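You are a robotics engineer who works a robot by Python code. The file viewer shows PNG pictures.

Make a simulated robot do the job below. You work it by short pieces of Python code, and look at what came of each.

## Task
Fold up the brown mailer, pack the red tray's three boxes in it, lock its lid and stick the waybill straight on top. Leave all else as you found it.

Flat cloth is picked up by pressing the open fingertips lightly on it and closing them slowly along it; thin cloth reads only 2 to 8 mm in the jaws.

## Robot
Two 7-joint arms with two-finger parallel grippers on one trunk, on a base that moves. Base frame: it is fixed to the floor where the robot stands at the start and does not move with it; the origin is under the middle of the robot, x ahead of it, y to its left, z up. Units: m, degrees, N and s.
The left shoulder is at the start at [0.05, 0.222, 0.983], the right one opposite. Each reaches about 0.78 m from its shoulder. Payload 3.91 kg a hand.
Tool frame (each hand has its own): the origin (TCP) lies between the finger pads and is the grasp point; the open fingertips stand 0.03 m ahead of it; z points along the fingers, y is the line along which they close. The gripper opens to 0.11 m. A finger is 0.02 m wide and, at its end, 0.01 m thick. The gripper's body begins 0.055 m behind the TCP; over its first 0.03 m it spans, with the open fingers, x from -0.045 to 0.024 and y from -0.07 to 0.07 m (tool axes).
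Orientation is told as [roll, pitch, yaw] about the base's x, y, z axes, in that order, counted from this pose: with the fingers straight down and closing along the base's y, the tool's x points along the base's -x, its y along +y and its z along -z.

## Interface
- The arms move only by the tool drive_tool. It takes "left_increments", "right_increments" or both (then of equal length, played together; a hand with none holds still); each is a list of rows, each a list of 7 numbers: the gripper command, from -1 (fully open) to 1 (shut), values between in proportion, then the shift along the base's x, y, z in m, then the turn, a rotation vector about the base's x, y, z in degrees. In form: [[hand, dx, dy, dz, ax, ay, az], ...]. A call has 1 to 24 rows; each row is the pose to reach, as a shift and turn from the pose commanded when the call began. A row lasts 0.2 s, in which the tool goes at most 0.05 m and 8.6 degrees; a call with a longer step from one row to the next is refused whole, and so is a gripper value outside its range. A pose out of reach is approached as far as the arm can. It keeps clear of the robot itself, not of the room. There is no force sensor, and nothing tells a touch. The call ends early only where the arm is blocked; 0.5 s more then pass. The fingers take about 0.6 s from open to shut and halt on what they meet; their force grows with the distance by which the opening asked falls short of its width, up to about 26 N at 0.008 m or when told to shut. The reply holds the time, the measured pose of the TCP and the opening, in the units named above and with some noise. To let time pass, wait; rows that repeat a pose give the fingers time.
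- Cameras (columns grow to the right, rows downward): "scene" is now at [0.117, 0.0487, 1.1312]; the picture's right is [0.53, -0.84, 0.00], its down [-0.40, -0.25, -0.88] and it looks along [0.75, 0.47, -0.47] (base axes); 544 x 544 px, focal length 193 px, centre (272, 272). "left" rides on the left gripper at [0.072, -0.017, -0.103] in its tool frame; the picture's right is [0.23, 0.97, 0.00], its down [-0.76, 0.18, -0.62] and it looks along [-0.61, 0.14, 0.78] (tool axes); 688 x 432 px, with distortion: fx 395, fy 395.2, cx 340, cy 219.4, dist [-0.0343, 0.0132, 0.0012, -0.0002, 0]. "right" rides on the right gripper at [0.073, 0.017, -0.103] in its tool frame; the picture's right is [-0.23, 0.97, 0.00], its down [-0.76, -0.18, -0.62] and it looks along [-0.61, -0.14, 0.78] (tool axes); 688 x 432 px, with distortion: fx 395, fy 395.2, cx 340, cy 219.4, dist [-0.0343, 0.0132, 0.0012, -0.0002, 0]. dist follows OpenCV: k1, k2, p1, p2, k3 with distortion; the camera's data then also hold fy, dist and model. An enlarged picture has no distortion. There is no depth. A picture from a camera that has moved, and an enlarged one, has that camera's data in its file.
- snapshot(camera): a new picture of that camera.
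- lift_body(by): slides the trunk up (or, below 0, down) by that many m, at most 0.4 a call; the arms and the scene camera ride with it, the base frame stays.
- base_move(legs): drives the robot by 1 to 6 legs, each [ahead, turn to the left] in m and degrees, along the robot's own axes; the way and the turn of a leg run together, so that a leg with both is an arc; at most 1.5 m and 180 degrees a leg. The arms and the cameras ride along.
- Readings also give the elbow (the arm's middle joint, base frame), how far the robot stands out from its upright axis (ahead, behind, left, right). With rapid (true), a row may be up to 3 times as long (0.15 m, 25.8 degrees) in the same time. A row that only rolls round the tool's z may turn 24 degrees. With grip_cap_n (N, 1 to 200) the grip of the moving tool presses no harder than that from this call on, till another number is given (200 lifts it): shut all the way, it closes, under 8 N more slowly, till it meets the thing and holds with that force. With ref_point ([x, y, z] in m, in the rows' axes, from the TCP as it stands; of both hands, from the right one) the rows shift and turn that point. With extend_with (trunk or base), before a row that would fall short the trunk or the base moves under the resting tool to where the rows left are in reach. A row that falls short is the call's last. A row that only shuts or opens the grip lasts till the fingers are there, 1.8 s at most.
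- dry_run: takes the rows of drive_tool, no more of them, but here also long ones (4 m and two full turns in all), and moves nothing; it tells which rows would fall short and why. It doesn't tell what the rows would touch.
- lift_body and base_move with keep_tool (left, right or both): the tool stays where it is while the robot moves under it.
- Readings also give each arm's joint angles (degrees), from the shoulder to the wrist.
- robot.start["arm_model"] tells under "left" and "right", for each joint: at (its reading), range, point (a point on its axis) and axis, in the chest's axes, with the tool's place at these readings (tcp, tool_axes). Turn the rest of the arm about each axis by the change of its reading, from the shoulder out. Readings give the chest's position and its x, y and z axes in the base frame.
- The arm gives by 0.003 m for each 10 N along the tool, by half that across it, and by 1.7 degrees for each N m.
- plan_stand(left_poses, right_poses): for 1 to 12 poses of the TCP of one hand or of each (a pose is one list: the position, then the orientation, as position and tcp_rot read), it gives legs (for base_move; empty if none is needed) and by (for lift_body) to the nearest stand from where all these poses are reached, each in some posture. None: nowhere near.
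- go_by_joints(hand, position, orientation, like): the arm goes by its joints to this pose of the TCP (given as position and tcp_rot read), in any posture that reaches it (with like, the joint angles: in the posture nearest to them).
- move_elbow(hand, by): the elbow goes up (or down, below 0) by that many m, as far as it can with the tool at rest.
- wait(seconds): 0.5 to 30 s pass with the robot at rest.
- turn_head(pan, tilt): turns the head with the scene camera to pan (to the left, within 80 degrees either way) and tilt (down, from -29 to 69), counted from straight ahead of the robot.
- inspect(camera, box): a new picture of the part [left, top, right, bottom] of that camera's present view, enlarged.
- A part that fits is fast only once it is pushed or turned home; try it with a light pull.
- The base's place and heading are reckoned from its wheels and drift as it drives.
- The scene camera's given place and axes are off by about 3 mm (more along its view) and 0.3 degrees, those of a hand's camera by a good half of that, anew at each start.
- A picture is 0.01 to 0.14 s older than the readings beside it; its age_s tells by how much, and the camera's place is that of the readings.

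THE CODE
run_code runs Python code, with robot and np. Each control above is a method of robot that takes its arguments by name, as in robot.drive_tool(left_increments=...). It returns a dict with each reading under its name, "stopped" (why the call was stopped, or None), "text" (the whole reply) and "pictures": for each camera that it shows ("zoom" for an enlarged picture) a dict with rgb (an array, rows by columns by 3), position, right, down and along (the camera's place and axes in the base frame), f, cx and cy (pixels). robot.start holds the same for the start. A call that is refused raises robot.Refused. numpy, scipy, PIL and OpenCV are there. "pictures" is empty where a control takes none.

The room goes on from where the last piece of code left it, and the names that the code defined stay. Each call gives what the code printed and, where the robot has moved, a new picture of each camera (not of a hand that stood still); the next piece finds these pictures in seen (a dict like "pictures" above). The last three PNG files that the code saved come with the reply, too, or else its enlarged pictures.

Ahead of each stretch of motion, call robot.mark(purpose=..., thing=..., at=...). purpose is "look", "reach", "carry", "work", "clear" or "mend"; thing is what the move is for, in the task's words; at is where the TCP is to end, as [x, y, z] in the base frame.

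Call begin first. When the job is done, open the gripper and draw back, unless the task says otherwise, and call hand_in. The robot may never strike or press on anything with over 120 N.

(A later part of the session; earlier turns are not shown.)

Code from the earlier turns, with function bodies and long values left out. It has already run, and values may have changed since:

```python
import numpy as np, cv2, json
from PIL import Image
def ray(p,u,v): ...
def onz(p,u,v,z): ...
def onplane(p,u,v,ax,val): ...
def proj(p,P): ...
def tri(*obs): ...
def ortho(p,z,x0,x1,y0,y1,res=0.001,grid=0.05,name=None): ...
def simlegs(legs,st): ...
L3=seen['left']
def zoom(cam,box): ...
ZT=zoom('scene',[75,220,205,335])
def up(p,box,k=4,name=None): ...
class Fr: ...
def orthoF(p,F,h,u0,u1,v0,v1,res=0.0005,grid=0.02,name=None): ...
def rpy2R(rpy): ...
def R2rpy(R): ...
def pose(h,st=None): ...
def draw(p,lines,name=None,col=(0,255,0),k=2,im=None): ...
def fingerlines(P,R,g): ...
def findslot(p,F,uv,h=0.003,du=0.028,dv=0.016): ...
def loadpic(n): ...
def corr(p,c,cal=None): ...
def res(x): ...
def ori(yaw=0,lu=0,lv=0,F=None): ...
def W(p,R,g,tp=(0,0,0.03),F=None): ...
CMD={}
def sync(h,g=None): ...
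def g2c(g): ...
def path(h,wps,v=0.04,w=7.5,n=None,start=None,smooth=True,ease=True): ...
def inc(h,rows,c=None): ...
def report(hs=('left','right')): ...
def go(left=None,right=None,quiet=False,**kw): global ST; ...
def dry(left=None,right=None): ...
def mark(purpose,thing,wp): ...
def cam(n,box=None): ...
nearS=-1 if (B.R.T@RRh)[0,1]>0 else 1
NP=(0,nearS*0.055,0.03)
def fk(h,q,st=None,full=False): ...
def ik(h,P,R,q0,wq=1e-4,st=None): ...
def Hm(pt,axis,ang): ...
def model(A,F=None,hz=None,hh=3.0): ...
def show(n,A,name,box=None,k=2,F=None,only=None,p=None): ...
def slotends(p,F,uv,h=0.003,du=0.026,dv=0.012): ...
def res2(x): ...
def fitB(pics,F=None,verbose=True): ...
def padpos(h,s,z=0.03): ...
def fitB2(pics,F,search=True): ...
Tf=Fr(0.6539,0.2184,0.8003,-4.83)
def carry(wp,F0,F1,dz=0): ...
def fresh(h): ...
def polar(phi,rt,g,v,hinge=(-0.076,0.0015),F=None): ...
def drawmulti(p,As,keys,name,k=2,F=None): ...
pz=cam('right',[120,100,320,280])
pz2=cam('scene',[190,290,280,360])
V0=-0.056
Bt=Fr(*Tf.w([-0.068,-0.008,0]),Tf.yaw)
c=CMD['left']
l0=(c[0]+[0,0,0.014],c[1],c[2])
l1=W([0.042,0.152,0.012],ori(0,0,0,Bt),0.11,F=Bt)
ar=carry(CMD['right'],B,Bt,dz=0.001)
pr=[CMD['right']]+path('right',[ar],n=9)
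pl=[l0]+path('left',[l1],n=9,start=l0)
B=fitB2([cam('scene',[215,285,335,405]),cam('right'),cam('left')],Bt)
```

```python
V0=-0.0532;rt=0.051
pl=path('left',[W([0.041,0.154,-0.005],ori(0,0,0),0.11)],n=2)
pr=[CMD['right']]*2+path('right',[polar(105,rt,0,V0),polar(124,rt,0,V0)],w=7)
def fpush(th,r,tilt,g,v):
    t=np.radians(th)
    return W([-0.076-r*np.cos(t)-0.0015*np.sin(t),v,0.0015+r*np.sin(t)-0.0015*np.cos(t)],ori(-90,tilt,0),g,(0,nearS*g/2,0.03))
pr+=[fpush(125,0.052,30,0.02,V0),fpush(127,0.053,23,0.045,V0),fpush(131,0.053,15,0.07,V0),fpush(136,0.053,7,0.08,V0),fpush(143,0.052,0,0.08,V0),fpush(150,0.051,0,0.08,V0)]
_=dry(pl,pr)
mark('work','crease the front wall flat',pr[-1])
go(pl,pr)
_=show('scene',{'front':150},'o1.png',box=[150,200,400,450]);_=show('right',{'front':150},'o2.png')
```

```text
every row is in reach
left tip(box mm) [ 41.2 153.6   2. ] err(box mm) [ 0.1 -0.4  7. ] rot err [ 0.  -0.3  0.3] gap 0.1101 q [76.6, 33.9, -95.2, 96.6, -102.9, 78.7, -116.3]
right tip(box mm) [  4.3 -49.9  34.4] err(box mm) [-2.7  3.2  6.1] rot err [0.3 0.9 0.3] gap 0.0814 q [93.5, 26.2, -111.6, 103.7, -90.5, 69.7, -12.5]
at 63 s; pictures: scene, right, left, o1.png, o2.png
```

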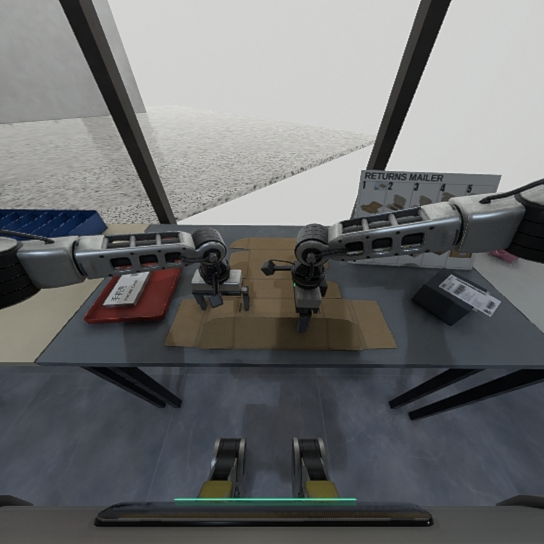

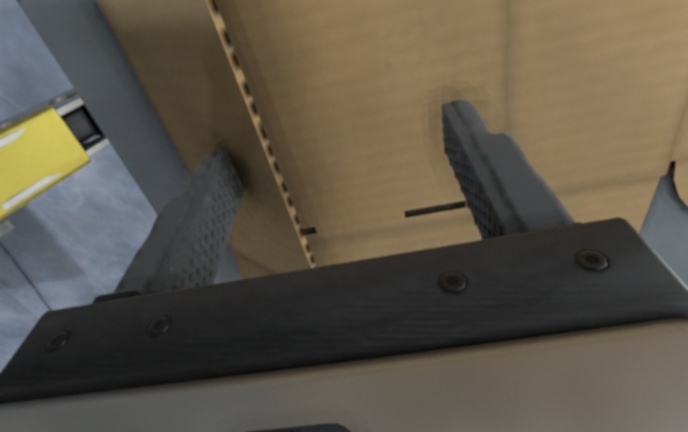

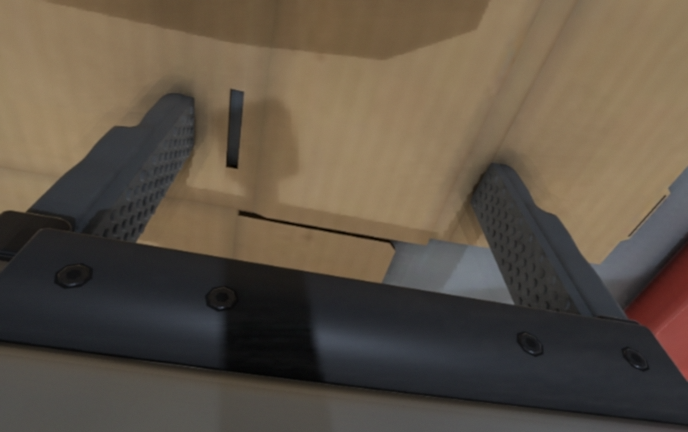

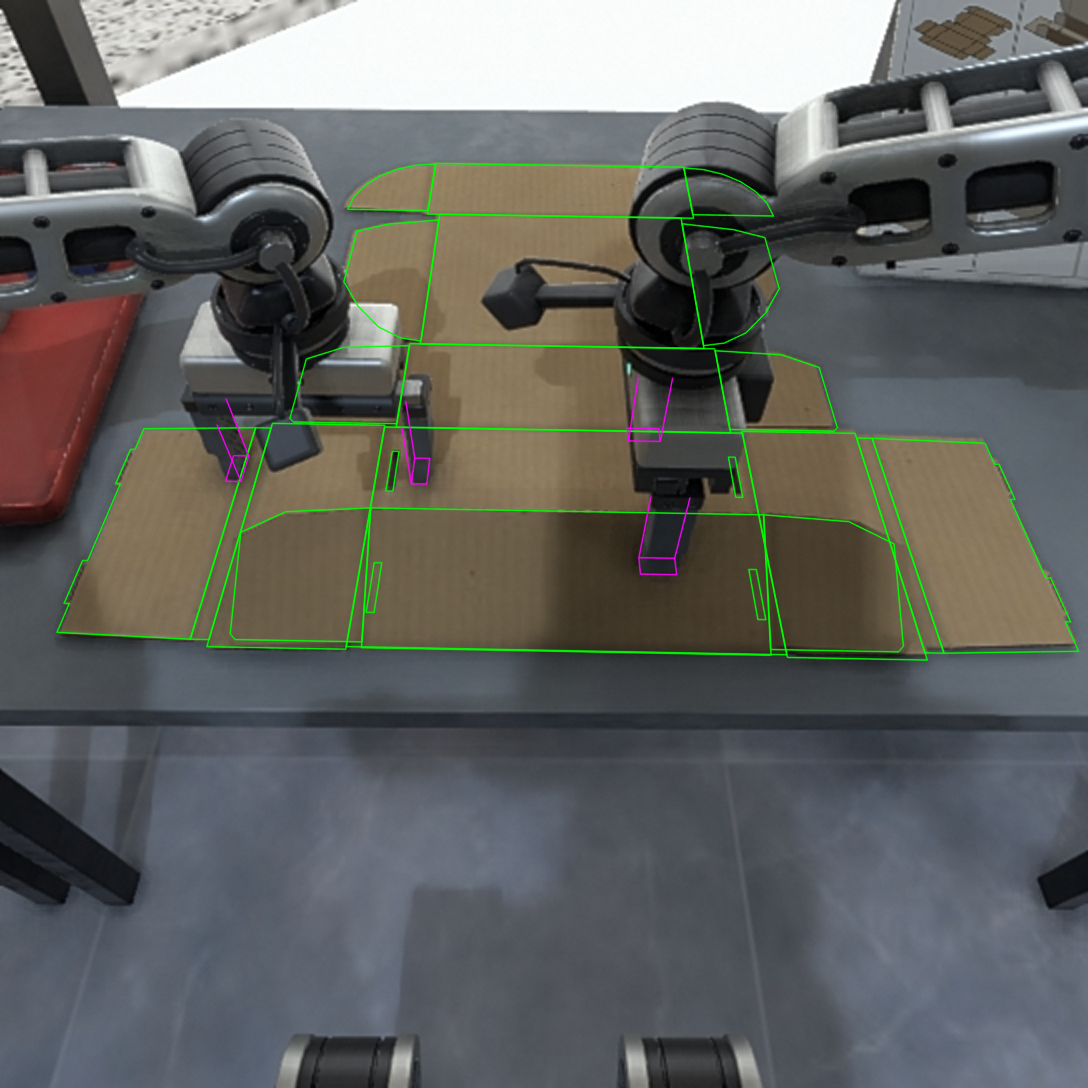

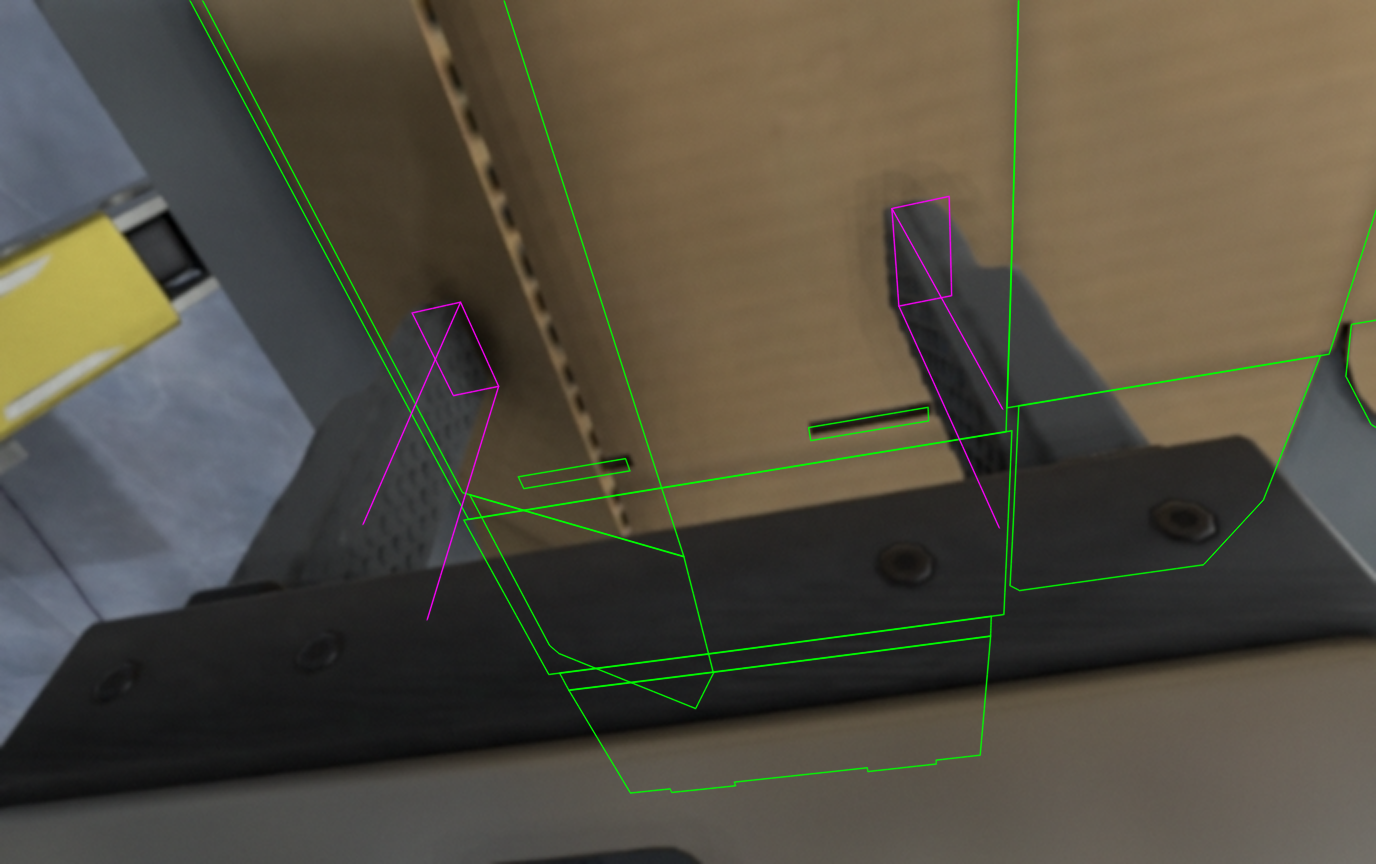

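```python
pz=cam('right')
drawmulti(pz,[{'front':a} for a in(130,135,140)],['front'],'o1.png',k=2)
pr=[fpush(130,0.056,0,0.08,V0),fpush(115,0.058,0,0.09,V0),fpush(98,0.056,0,0.11,V0),W([-0.095,V0,0.05],ori(-90,0,0),0.11,NP),W([-0.115,V0,0.043],ori(-90,0,0),0.11,NP),W([-0.135,V0,0.032],ori(-90,0,0),0.11,NP),W([-0.150,V0,0.022],ori(-90,0,0),0.11,NP)]
mark('clear','front wall',pr[-1])
go(right=pr)
pz=cam('right')
drawmulti(pz,[{'front':a} for a in(40,50,60,70)],['front'],'o2.png',k=2)
```

```text
left tip(box mm) [ 41.4 153.5   2. ] err(box mm) [ 0.4 -0.4  7. ] rot err [-0.1 -0.1  0.4] gap 0.1101 q [76.5, 33.9, -95.2, 96.6, -102.9, 78.7, -116.1]
right tip(box mm) [-96.5 -51.8  23.9] err(box mm) [-1.5  1.3  1.9] rot err [ 0.1 -0.  -0. ] gap 0.1098 q [93.2, 27.7, -115.4, 125.0, -101.8, 68.8, 9.8]
at 65 s; pictures: scene, right, o1.png, o2.png
```

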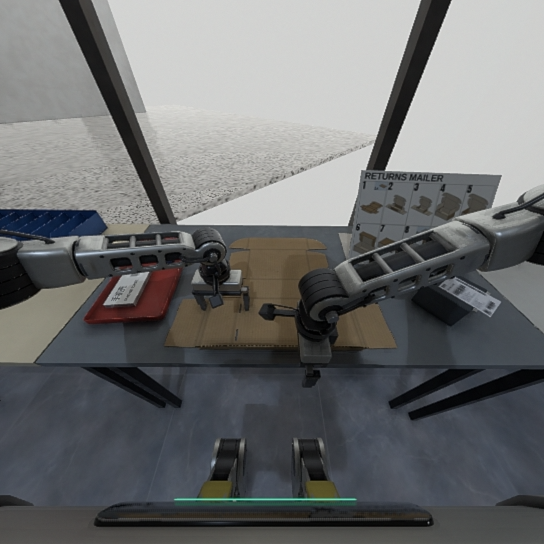

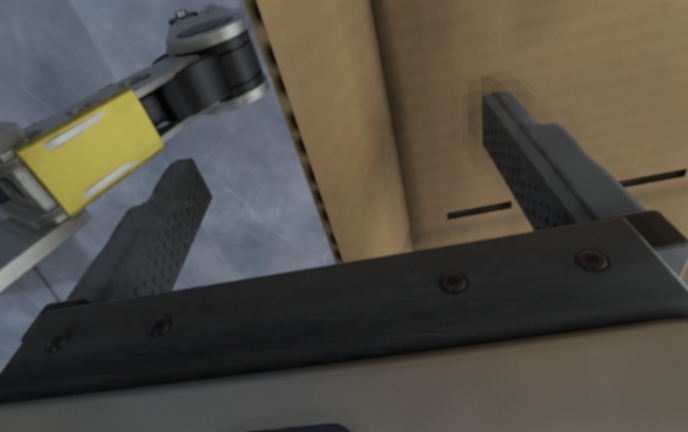

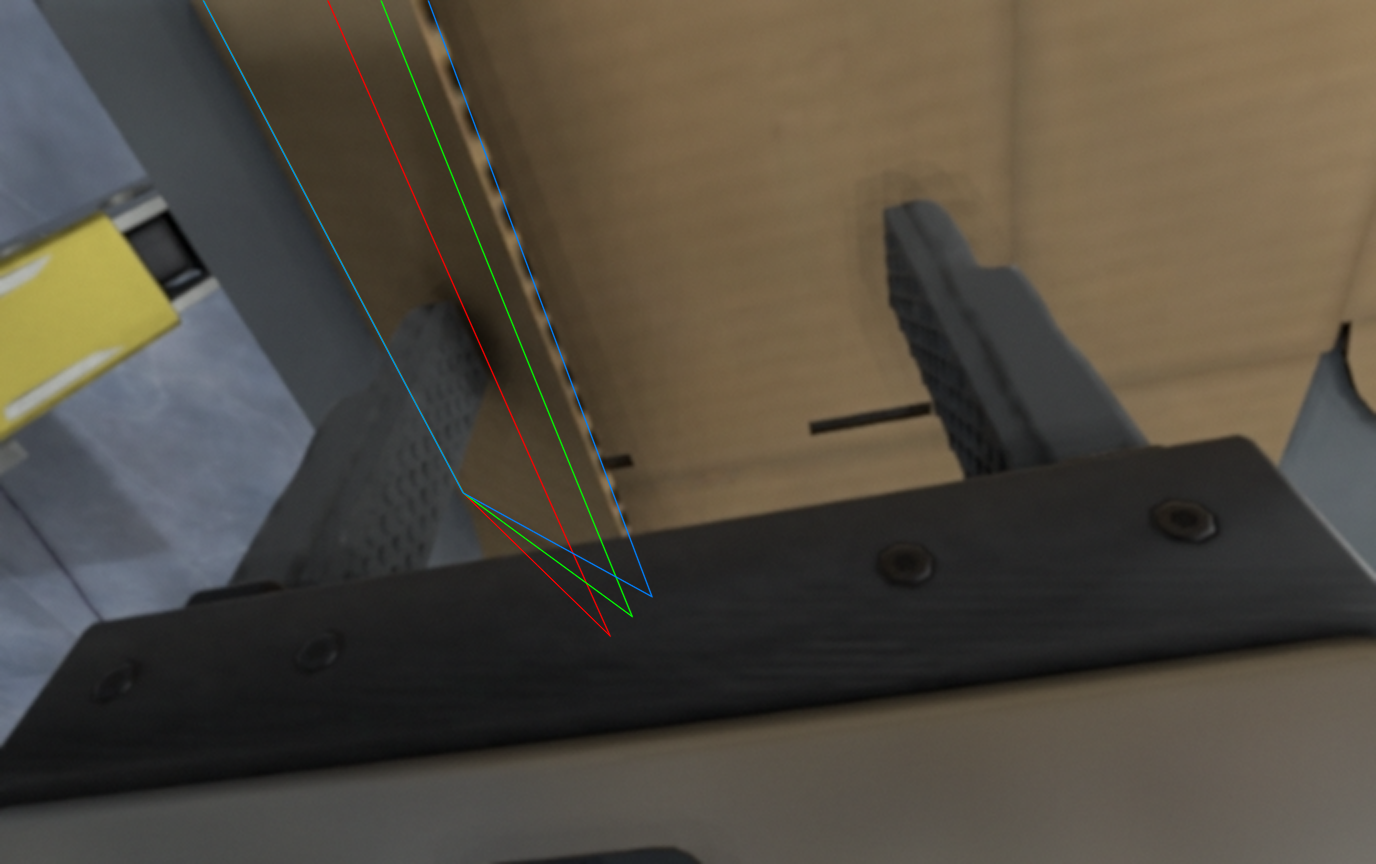

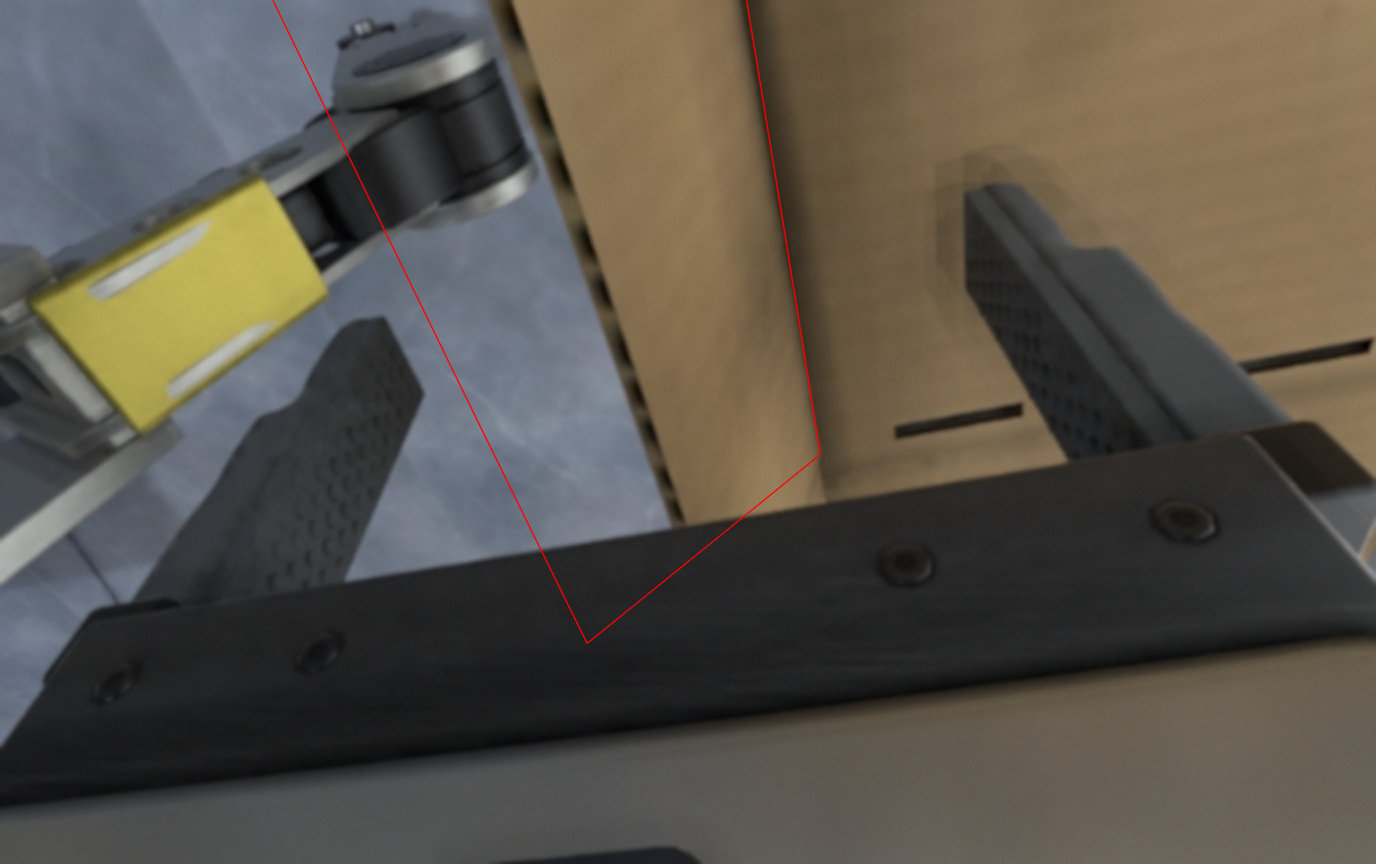

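```python
def draw(p,lines,name=None,col=(0,255,0),k=2,im=None):
    if im is None: im=cv2.resize(np.ascontiguousarray(p['rgb']),None,fx=k,fy=k,interpolation=cv2.INTER_CUBIC)
    for L in lines:
        L=np.array(L)
        if len(L)==1:
            uv=((proj(p,L)+0.5)*k-0.5);cv2.circle(im,tuple(int(round(a)) for a in uv[0]),3,col,1);continue
        L=np.concatenate([np.linspace(L[i],L[i+1],24) for i in range(len(L)-1)])
        d=L-np.array(p['position']);dz=d@np.array(p['along']);ok=dz>0.45*np.linalg.norm(d,axis=1)
        uv=((proj(p,L)+0.5)*k-0.5)
        for i in range(len(L)-1):
            if ok[i] and ok[i+1]: cv2.line(im,tuple(np.round(uv[i]*16).astype(int).tolist()),tuple(np.round(uv[i+1]*16).astype(int).tolist()),col,1,cv2.LINE_AA,4)
    if name: Image.fromarray(im).save(name)
    return im
def fitang(p,pix,key,panel,pts,A,rng=(-30,185),k=1,F=None):
    """angle of crease key so that the panel's line (blank mm coordinates) passes through the pixel"""
    best=[]
    for a in np.arange(rng[0],rng[1],0.5):
        A2=dict(A);A2[key]=a;model(A2,F);T=model.T[panel]
        Q=np.array([(x_,y_,3,1) for x_,y_ in pts],float)
        if len(Q)>1: Q=np.linspace(Q[0],Q[1],400)
        X=(F or B).w((Q@T.T)[:,:3]/1000);o,d=ray(p,(pix[0]+.5)/k-.5,(pix[1]+.5)/k-.5)
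        r_=X-o;t=r_@d;e=np.linalg.norm(r_-np.outer(t,d),axis=1);best.append((e.min(),a))
    e=np.array([b[0] for b in best]);loc=[best[i] for i in range(1,len(e)-1) if e[i]<=e[i-1] and e[i]<=e[i+1] and e[i]<0.01]
    return [(float(a),round(float(x_)*1000,1)) for x_,a in loc]
print(fitang(pz,(686,522),'front','front',[(-151.5,-114),(-151.5,114)],{},k=2),fitang(pz,(520,20),'front','front',[(-151.5,-114),(-151.5,114)],{},k=2))
pz2=cam('scene',[170,300,270,380]);drawmulti(pz2,[{'front':a} for a in(60,65,70)],['front','feL'],'o2.png')
```

```text
[(71.0, 0.1)] [(70.5, 0.3)]
at 65 s; pictures: o2.png
```

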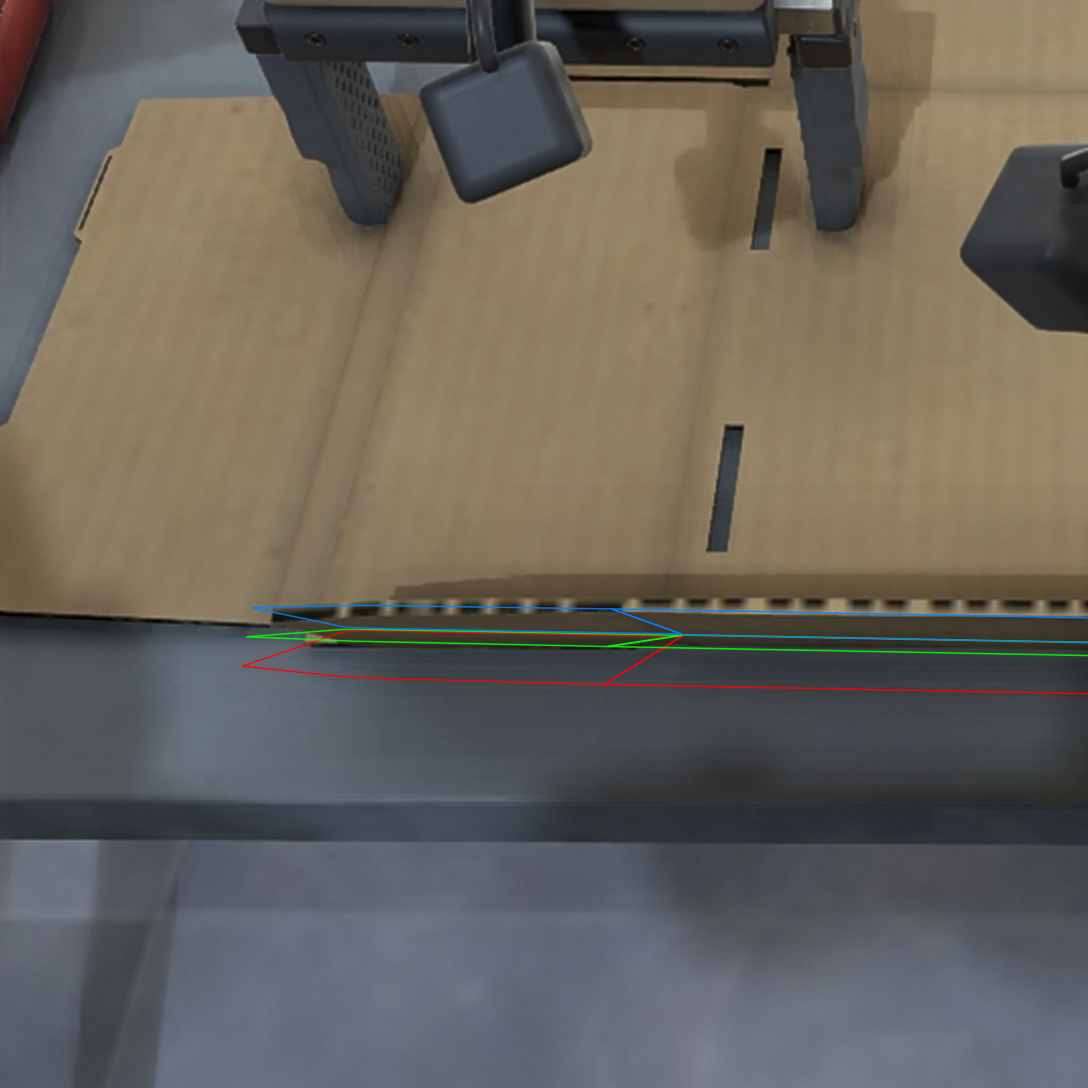

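```python
V0=-0.053
pr=[W([-0.135,V0,0.036],ori(-90,0,0),0.10,(0,nearS*0.05,0.03)),W([-0.115,V0,0.050],ori(-90,0,0),0.09,(0,nearS*0.045,0.03)),W([-0.10,V0,0.057],ori(-90,0,0),0.08,(0,nearS*0.04,0.03))]
pr+=[fpush(a,r_,0,0.08,V0) for a,r_ in((82,0.063),(94,0.064),(106,0.064),(118,0.063),(130,0.061),(141,0.060))]
mark('work','set the front wall crease',pr[-1])
go(right=pr)
pz=cam('right');drawmulti(pz,[{'front':a} for a in(130,135,140)],['front','slotRf','slotRb'],'o1.png',k=2)
ST=robot.wait(seconds=12)
pr=[fpush(125,0.061,0,0.08,V0),fpush(108,0.060,0,0.08,V0),fpush(90,0.055,0,0.08,V0),W([-0.096,V0,0.045],ori(-90,0,0),0.08,(0,nearS*0.04,0.03)),W([-0.113,V0,0.040],ori(-90,0,0),0.08,(0,nearS*0.04,0.03))]
mark('clear','front wall',pr[-1])
go(right=pr)
pz=cam('right');drawmulti(pz,[{'front':a} for a in(70,75,80,85)],['front','slotRf','slotRb'],'o2.png',k=2)
```

```text
left tip(box mm) [ 41.4 153.5   2. ] err(box mm) [ 0.4 -0.4  7. ] rot err [-0.1 -0.1  0.4] gap 0.1101 q [76.8, 34.0, -95.1, 96.8, -102.6, 79.0, -116.0]
right tip(box mm) [  8.1 -50.4  41.8] err(box mm) [-1.4  2.5  1.4] rot err [0.2 0.4 0.1] gap 0.0806 q [95.4, 26.3, -111.7, 104.0, -89.3, 70.2, -12.5]
left tip(box mm) [ 41.5 153.4   2. ] err(box mm) [ 0.5 -0.5  7. ] rot err [-0.1 -0.1  0.4] gap 0.1101 q [76.8, 34.0, -95.1, 96.8, -102.6, 79.0, -116.0]
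right tip(box mm) [-71.4 -48.3  41.1] err(box mm) [1.5 4.6 1.1] rot err [ 0.1 -0.1 -0. ] gap 0.0801 q [96.0, 28.2, -112.9, 121.7, -96.3, 70.1, 4.5]
at 81 s; pictures: scene, right, o1.png, o2.png
```

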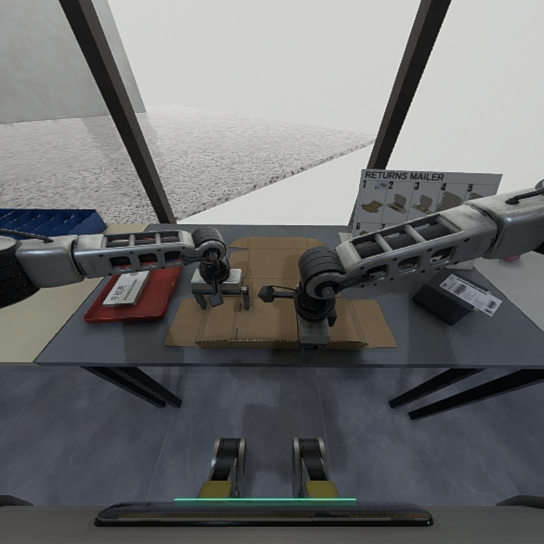

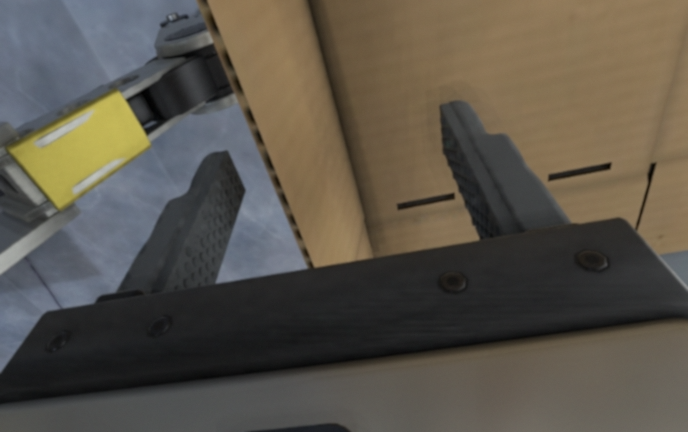

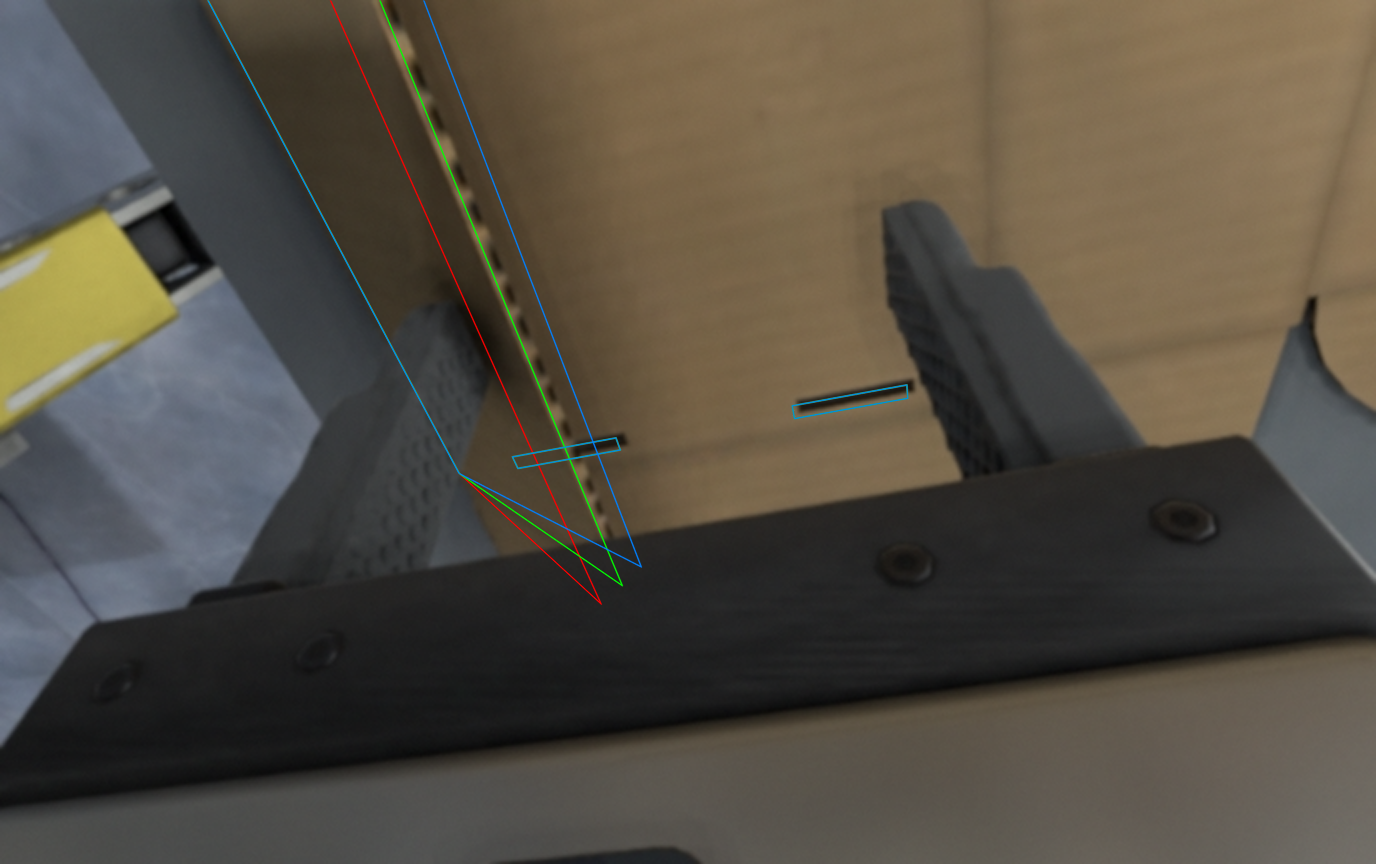

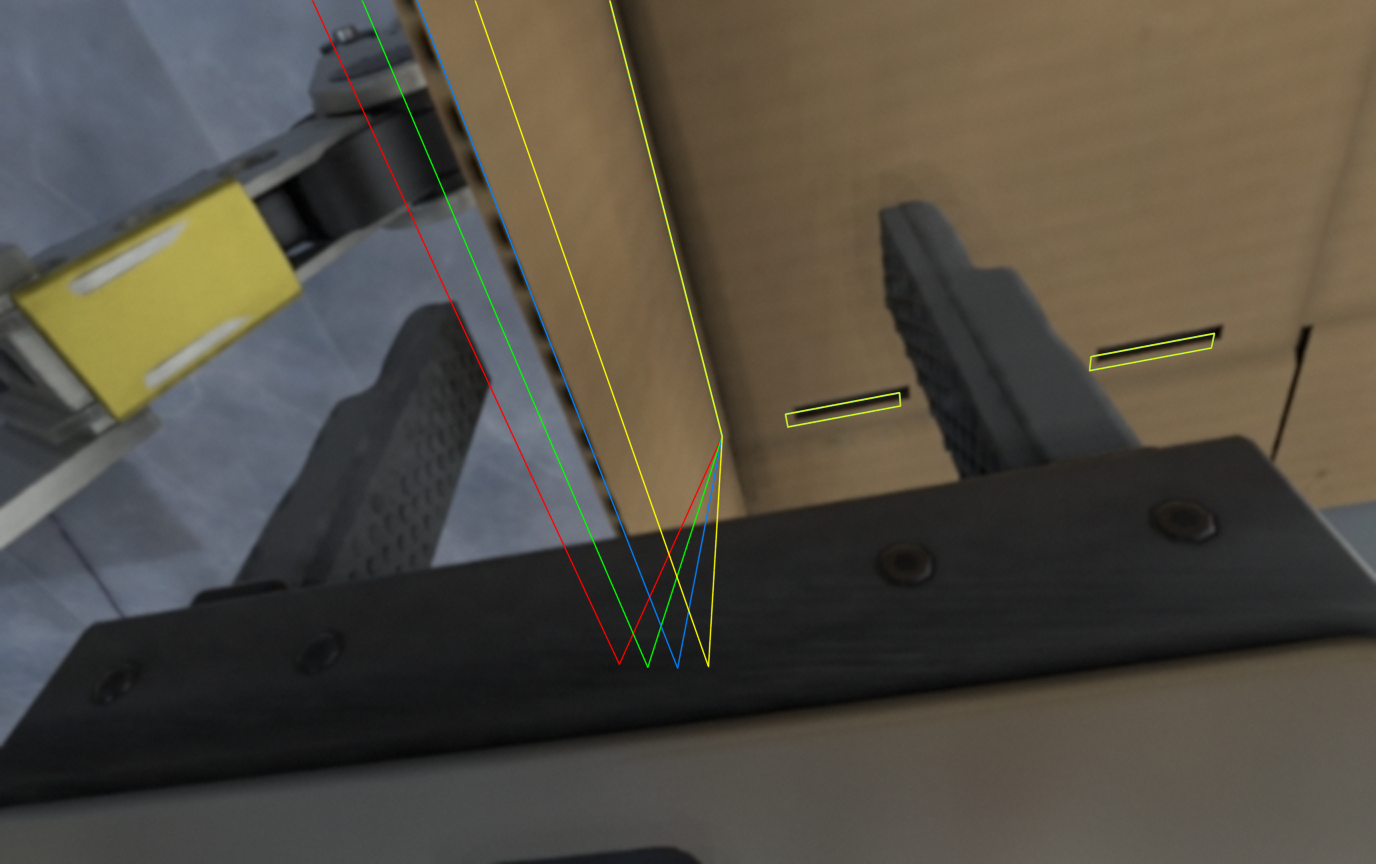

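```python
B=fitB([cam('right'),cam('left')],B,False)
pr=[W([-0.10,V0,0.052],ori(-90,0,0),0.08,(0,nearS*0.04,0.03))]
pr+=[fpush(a,r_,0,0.08,V0) for a,r_ in((86,0.063),(100,0.064),(114,0.063),(128,0.061),(141,0.060))]
mark('work','set the front wall crease',pr[-1])
go(right=pr)
ST=robot.wait(seconds=20)
pr=[fpush(125,0.061,0,0.08,V0),fpush(108,0.060,0,0.08,V0),fpush(90,0.053,0,0.08,V0),W([-0.096,V0,0.043],ori(-90,0,0),0.06,(0,nearS*0.03,0.03)),W([-0.106,V0,0.040],ori(-90,0,0),0.06,(0,nearS*0.03,0.03))]
mark('clear','front wall',pr[-1])
go(right=pr)
pz=cam('right');B=fitB([pz,cam('left')],B,False);drawmulti(pz,[{'front':a} for a in(75,80,85,90)],['front','slotRf','slotRb'],'o2.png',k=2)
```

```text
shift [1.3 0.7] 0.34 6
left tip(box mm) [ 41.2 152.5   2. ] err(box mm) [ 0.5 -0.5  7. ] rot err [-0.1 -0.2  0.4] gap 0.1101 q [76.5, 33.9, -95.2, 96.6, -102.9, 78.7, -116.1]
right tip(box mm) [  8.1 -50.6  42.9] err(box mm) [-1.3  2.3  2.5] rot err [0.2 0.4 0. ] gap 0.0803 q [94.5, 26.1, -111.0, 103.0, -89.7, 70.7, -13.4]
left tip(box mm) [ 41.2 152.9   2.2] err(box mm) [ 0.5 -0.1  7.2] rot err [-0.1 -0.1  0.4] gap 0.1101 q [76.4, 33.8, -95.3, 96.4, -103.1, 78.5, -116.1]
right tip(box mm) [-75.2 -49.3  41.3] err(box mm) [0.7 3.6 1.3] rot err [ 0.2 -0.2 -0.1] gap 0.0599 q [95.4, 27.9, -113.5, 121.8, -97.3, 69.5, 4.8]
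shift [-0.1  0.1] -0.08 5
at 104 s; pictures: scene, right, o2.png
```

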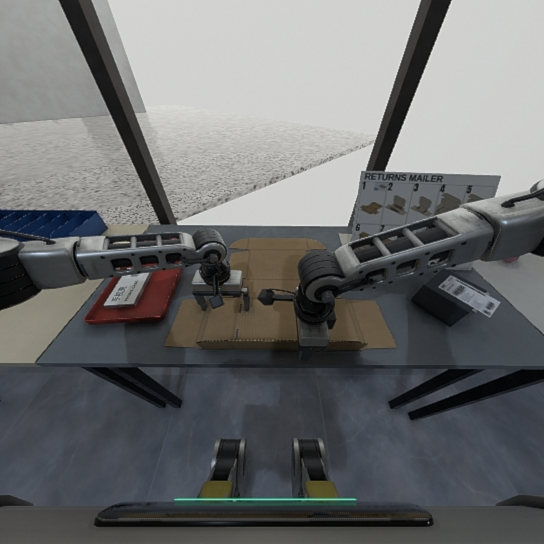

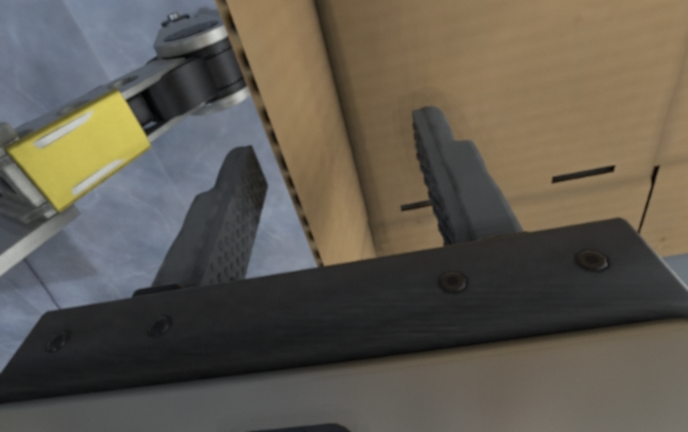

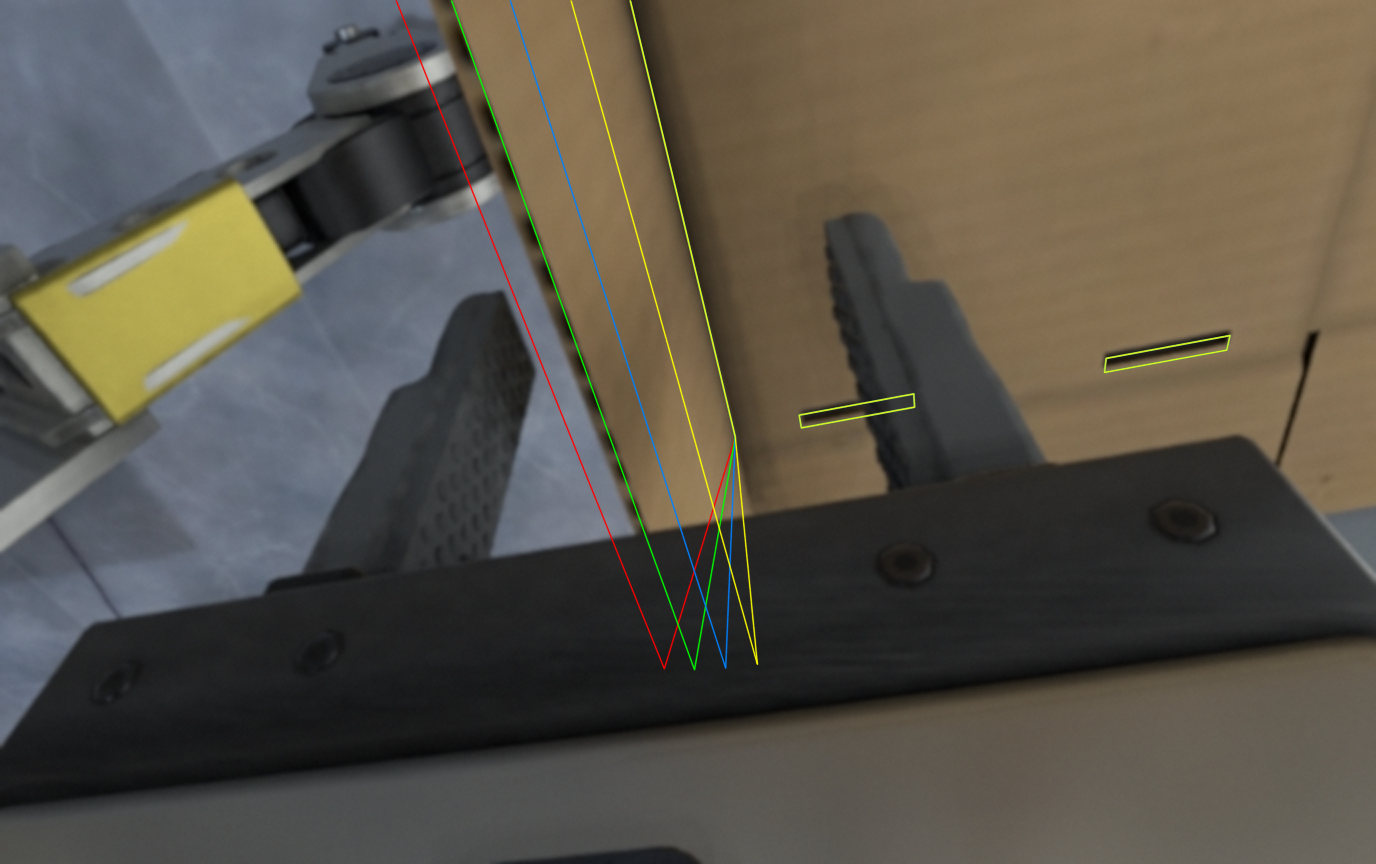

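```python
V0=-0.053
pr=[W([-0.0765,V0,0.038],ori(-90,0,0),0.03),W([-0.0765,V0,0.038],ori(-90,0,0),0.0),W([-0.0765,V0,0.038],ori(-90,0,0),0.0),W([-0.0765,V0,0.038],ori(-90,0,0),0.0)]
mark('reach','front wall (to lift the blank)',pr[-1])
go(right=pr)
RS=ori(90,0,70)
print(B.R.T@RS)
pl=path('left',[W([0.045,0.165,0.035],ori(5,0,5),0.09),W([0.09,0.225,0.06],ori(45,0,35),0.03),W([0.135,0.235,0.045],RS,0.0)],v=0.03)
pr2=[CMD['right']]*(len(pl)-7)+path('right',[W([-0.0765,V0,0.038+0.075],ori(-90,0,0),0.0)],n=7)
_=dry(pl+[W([0.135,0.098,0.03],RS,0.0)],pr2)
q=ST['left_joint angles']
for wp in pl+[W([0.135,0.098,0.03],RS,0.0)]: q,e,er=ik('left',wp[0],wp[1],q)
print(q.round(0),e,er,B.l(fk('left',q,full=True)[2]))
```

```text
left tip(box mm) [ 41.1 152.7   2.2] err(box mm) [ 0.5 -0.3  7.2] rot err [-0.  -0.3  0.3] gap 0.11 q [76.4, 33.8, -95.3, 96.4, -103.0, 78.5, -116.2]
right tip(box mm) [-75.2 -49.8  40.2] err(box mm) [1.  3.  2.2] rot err [ 0.3 -0.5  0.2] gap 0.0024 q [95.1, 27.9, -113.8, 121.9, -98.2, 69.3, 5.1]
[[-0.     -1.     -0.    ]
 [-0.342   0.     -0.9397]
 [ 0.9397 -0.     -0.342 ]]
every row is in reach
[  56.   30.  -71.   52.  -38.   66. -101.] 1.3188857876986575e-06 0.0021269612337986086 [[-0.3488  0.1798  0.3445]
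 [-0.3495  0.2442  0.3445]
 [-0.2863  0.2899  0.3009]
 [-0.1273  0.3804  0.1993]
 [-0.0406  0.3685  0.1639]
 [ 0.135   0.3048  0.1051]
 [ 0.1351  0.2531  0.0864]]
at 105 s; pictures: scene, right
```

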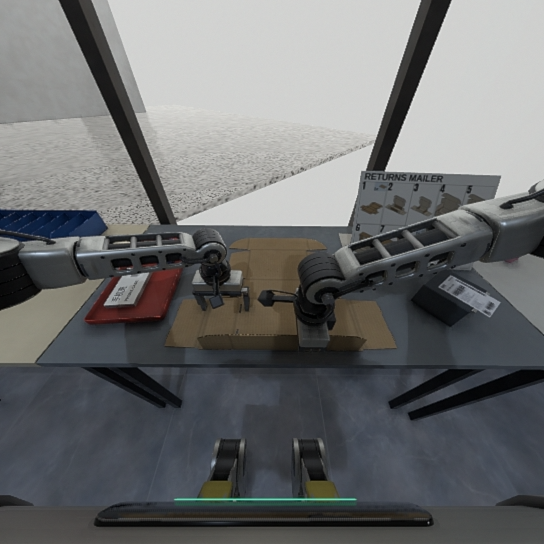

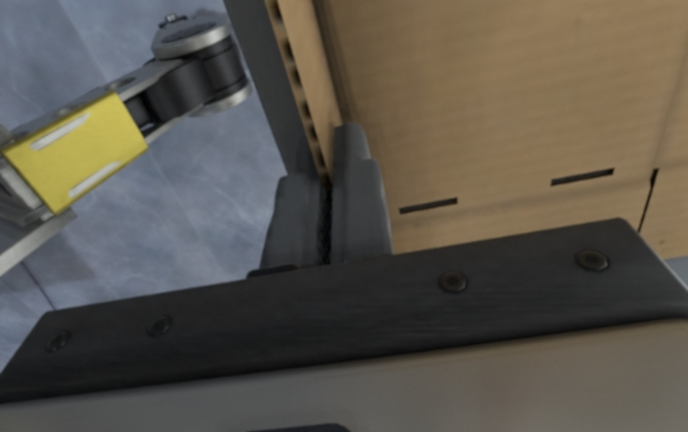

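```python
ZTc=corr(ZT,'s');L3c=corr(L3,'l');Zold=corr(loadpic('003_zoom'),'s')
_=up(L3,(290,80,500,300),k=4,name='o1.png')
Image.fromarray(cv2.resize(ZT['rgb'],None,fx=2,fy=2,interpolation=cv2.INTER_CUBIC)).save('o2.png')
Image.fromarray(cv2.resize(Zold['rgb'],None,fx=2,fy=2,interpolation=cv2.INTER_CUBIC)).save('o3.png')
```

```text
at 105 s; pictures: o1.png, o2.png, o3.png
```

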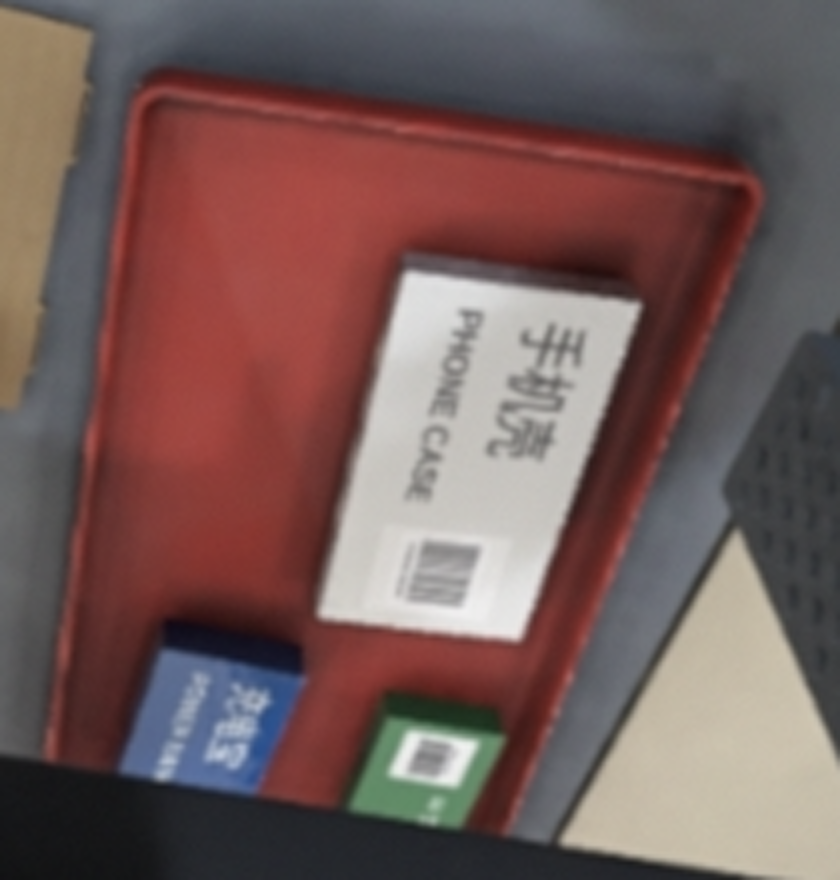

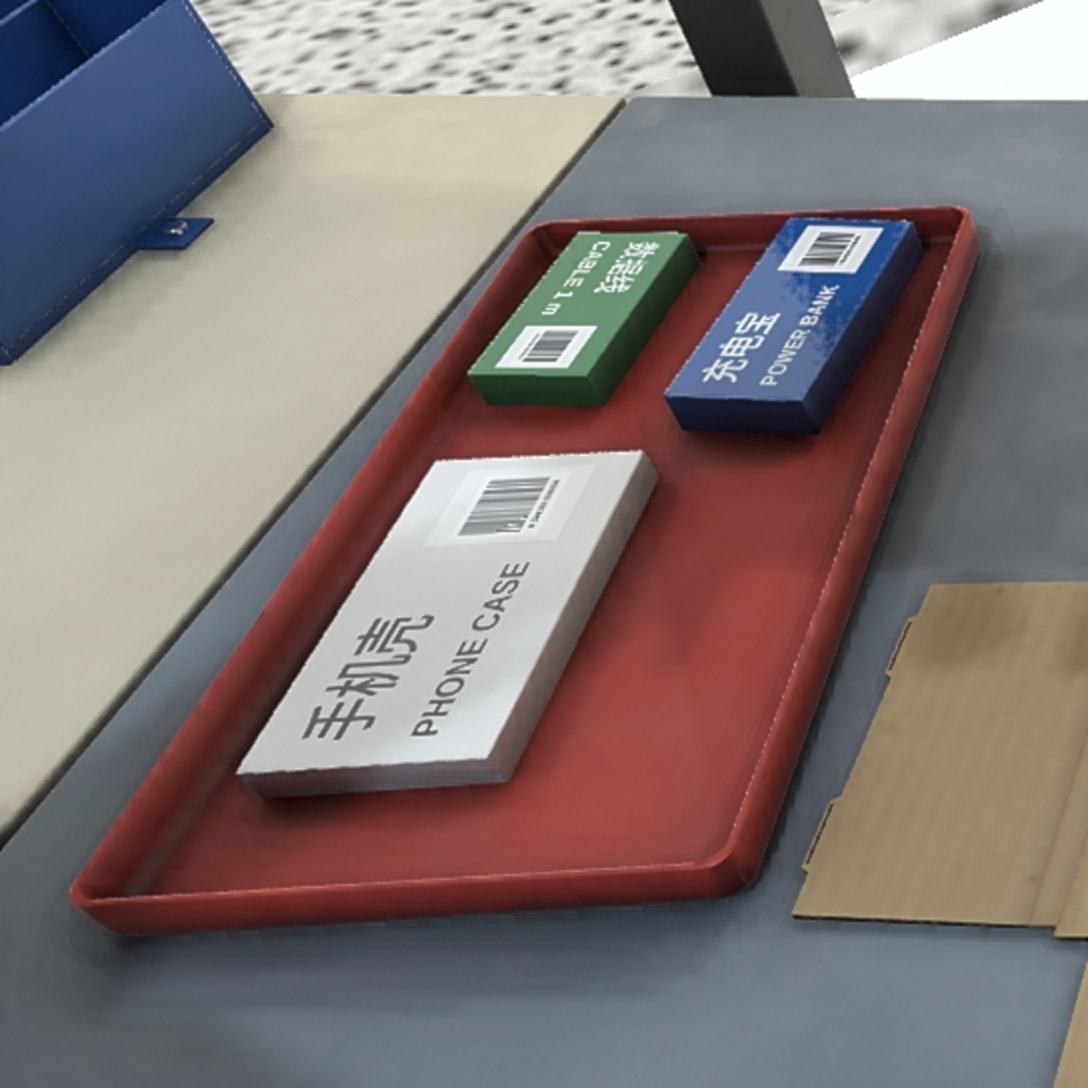

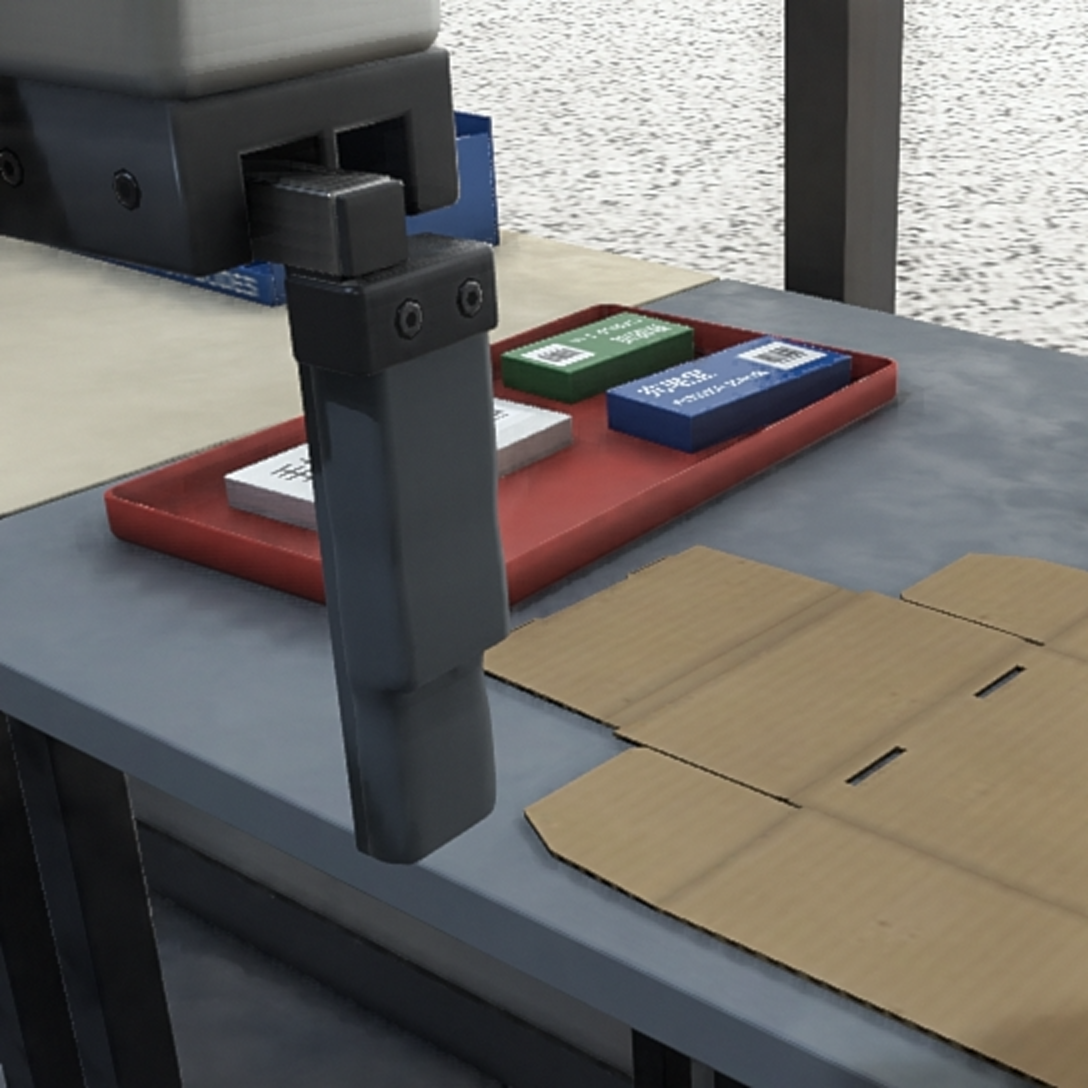

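```python
def l3(x_,y_): return (L3c,290+(x_+.5)/4-.5,80+(y_+.5)/4-.5)
def zt(x_,y_): return (ZTc,x_/2-.25,y_/2-.25)
G={'white_nr':(l3(404,268),zt(488,759)),'white_nl':(l3(642,301),zt(237,773)),'white_fr':(l3(316,617),zt(642,450)),'white_fl':(l3(522,640),zt(436,461)),
'blue_nr':(l3(163,645),zt(803,401)),'blue_nl':(l3(303,676),zt(665,394)),'green_nr':(l3(383,718),zt(588,376)),'green_nl':(l3(503,736),zt(469,371)),
'tray_nr':(l3(145,92),zt(722,858)),'tray_nl':(l3(752,182),zt(77,897))}
GP={}
for k,o in G.items():
    X,e=tri(*o);GP[k]=X;print(k,(Tf.l(X)*1000).round(1),np.round(e,4))
for k,px,hh in(('blue_fr',(910,221),None),('blue_fl',(790,217),None),('green_fr',(689,233),None),('green_fl',(577,232),None)):
    z_=np.mean([GP[k[:-2]+'nr'][2],GP[k[:-2]+'nl'][2]]);GP[k]=onz(*zt(*px),z_);print(k,(Tf.l(GP[k])*1000).round(1))
for k,px in(('tray_fr',(966,210)),('tray_fl',(532,226))): GP[k]=onz(*zt(*px),GP['tray_nr'][2]);print(k,(Tf.l(GP[k])*1000).round(1))
```

```text
white_nr [-22.6 398.6  16.4] [0.0001 0.0001]
white_nl [-28.7 479.3  15.4] [0.0004 0.0004]
white_fr [124.5 411.   19.8] [0.0004 0.0004]
white_fl [121.7 493.8  14.9] [0. 0.]
blue_nr [151.5 357.   21.4] [0.0004 0.0004]
blue_nl [153.3 413.4  22.9] [0.0004 0.0004]
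green_nr [167.1 451.1  21.9] [0.0009 0.0009]
green_nl [167.9 501.6  21.5] [0.0007 0.0007]
tray_nr [-61.7 303.9  18.6] [0.0005 0.0005]
tray_nl [-79.  493.4  21.5] [0.0003 0.0003]
blue_fr [276.3 353.9  22.2]
blue_fl [278.6 410.1  22.2]
green_fr [266.1 451.7  21.7]
green_fl [266.1 502.9  21.7]
tray_fr [290.5 333.4  18.6]
tray_fl [274.7 529.2  18.6]
at 105 s; pictures: none, as the robot has not moved
```

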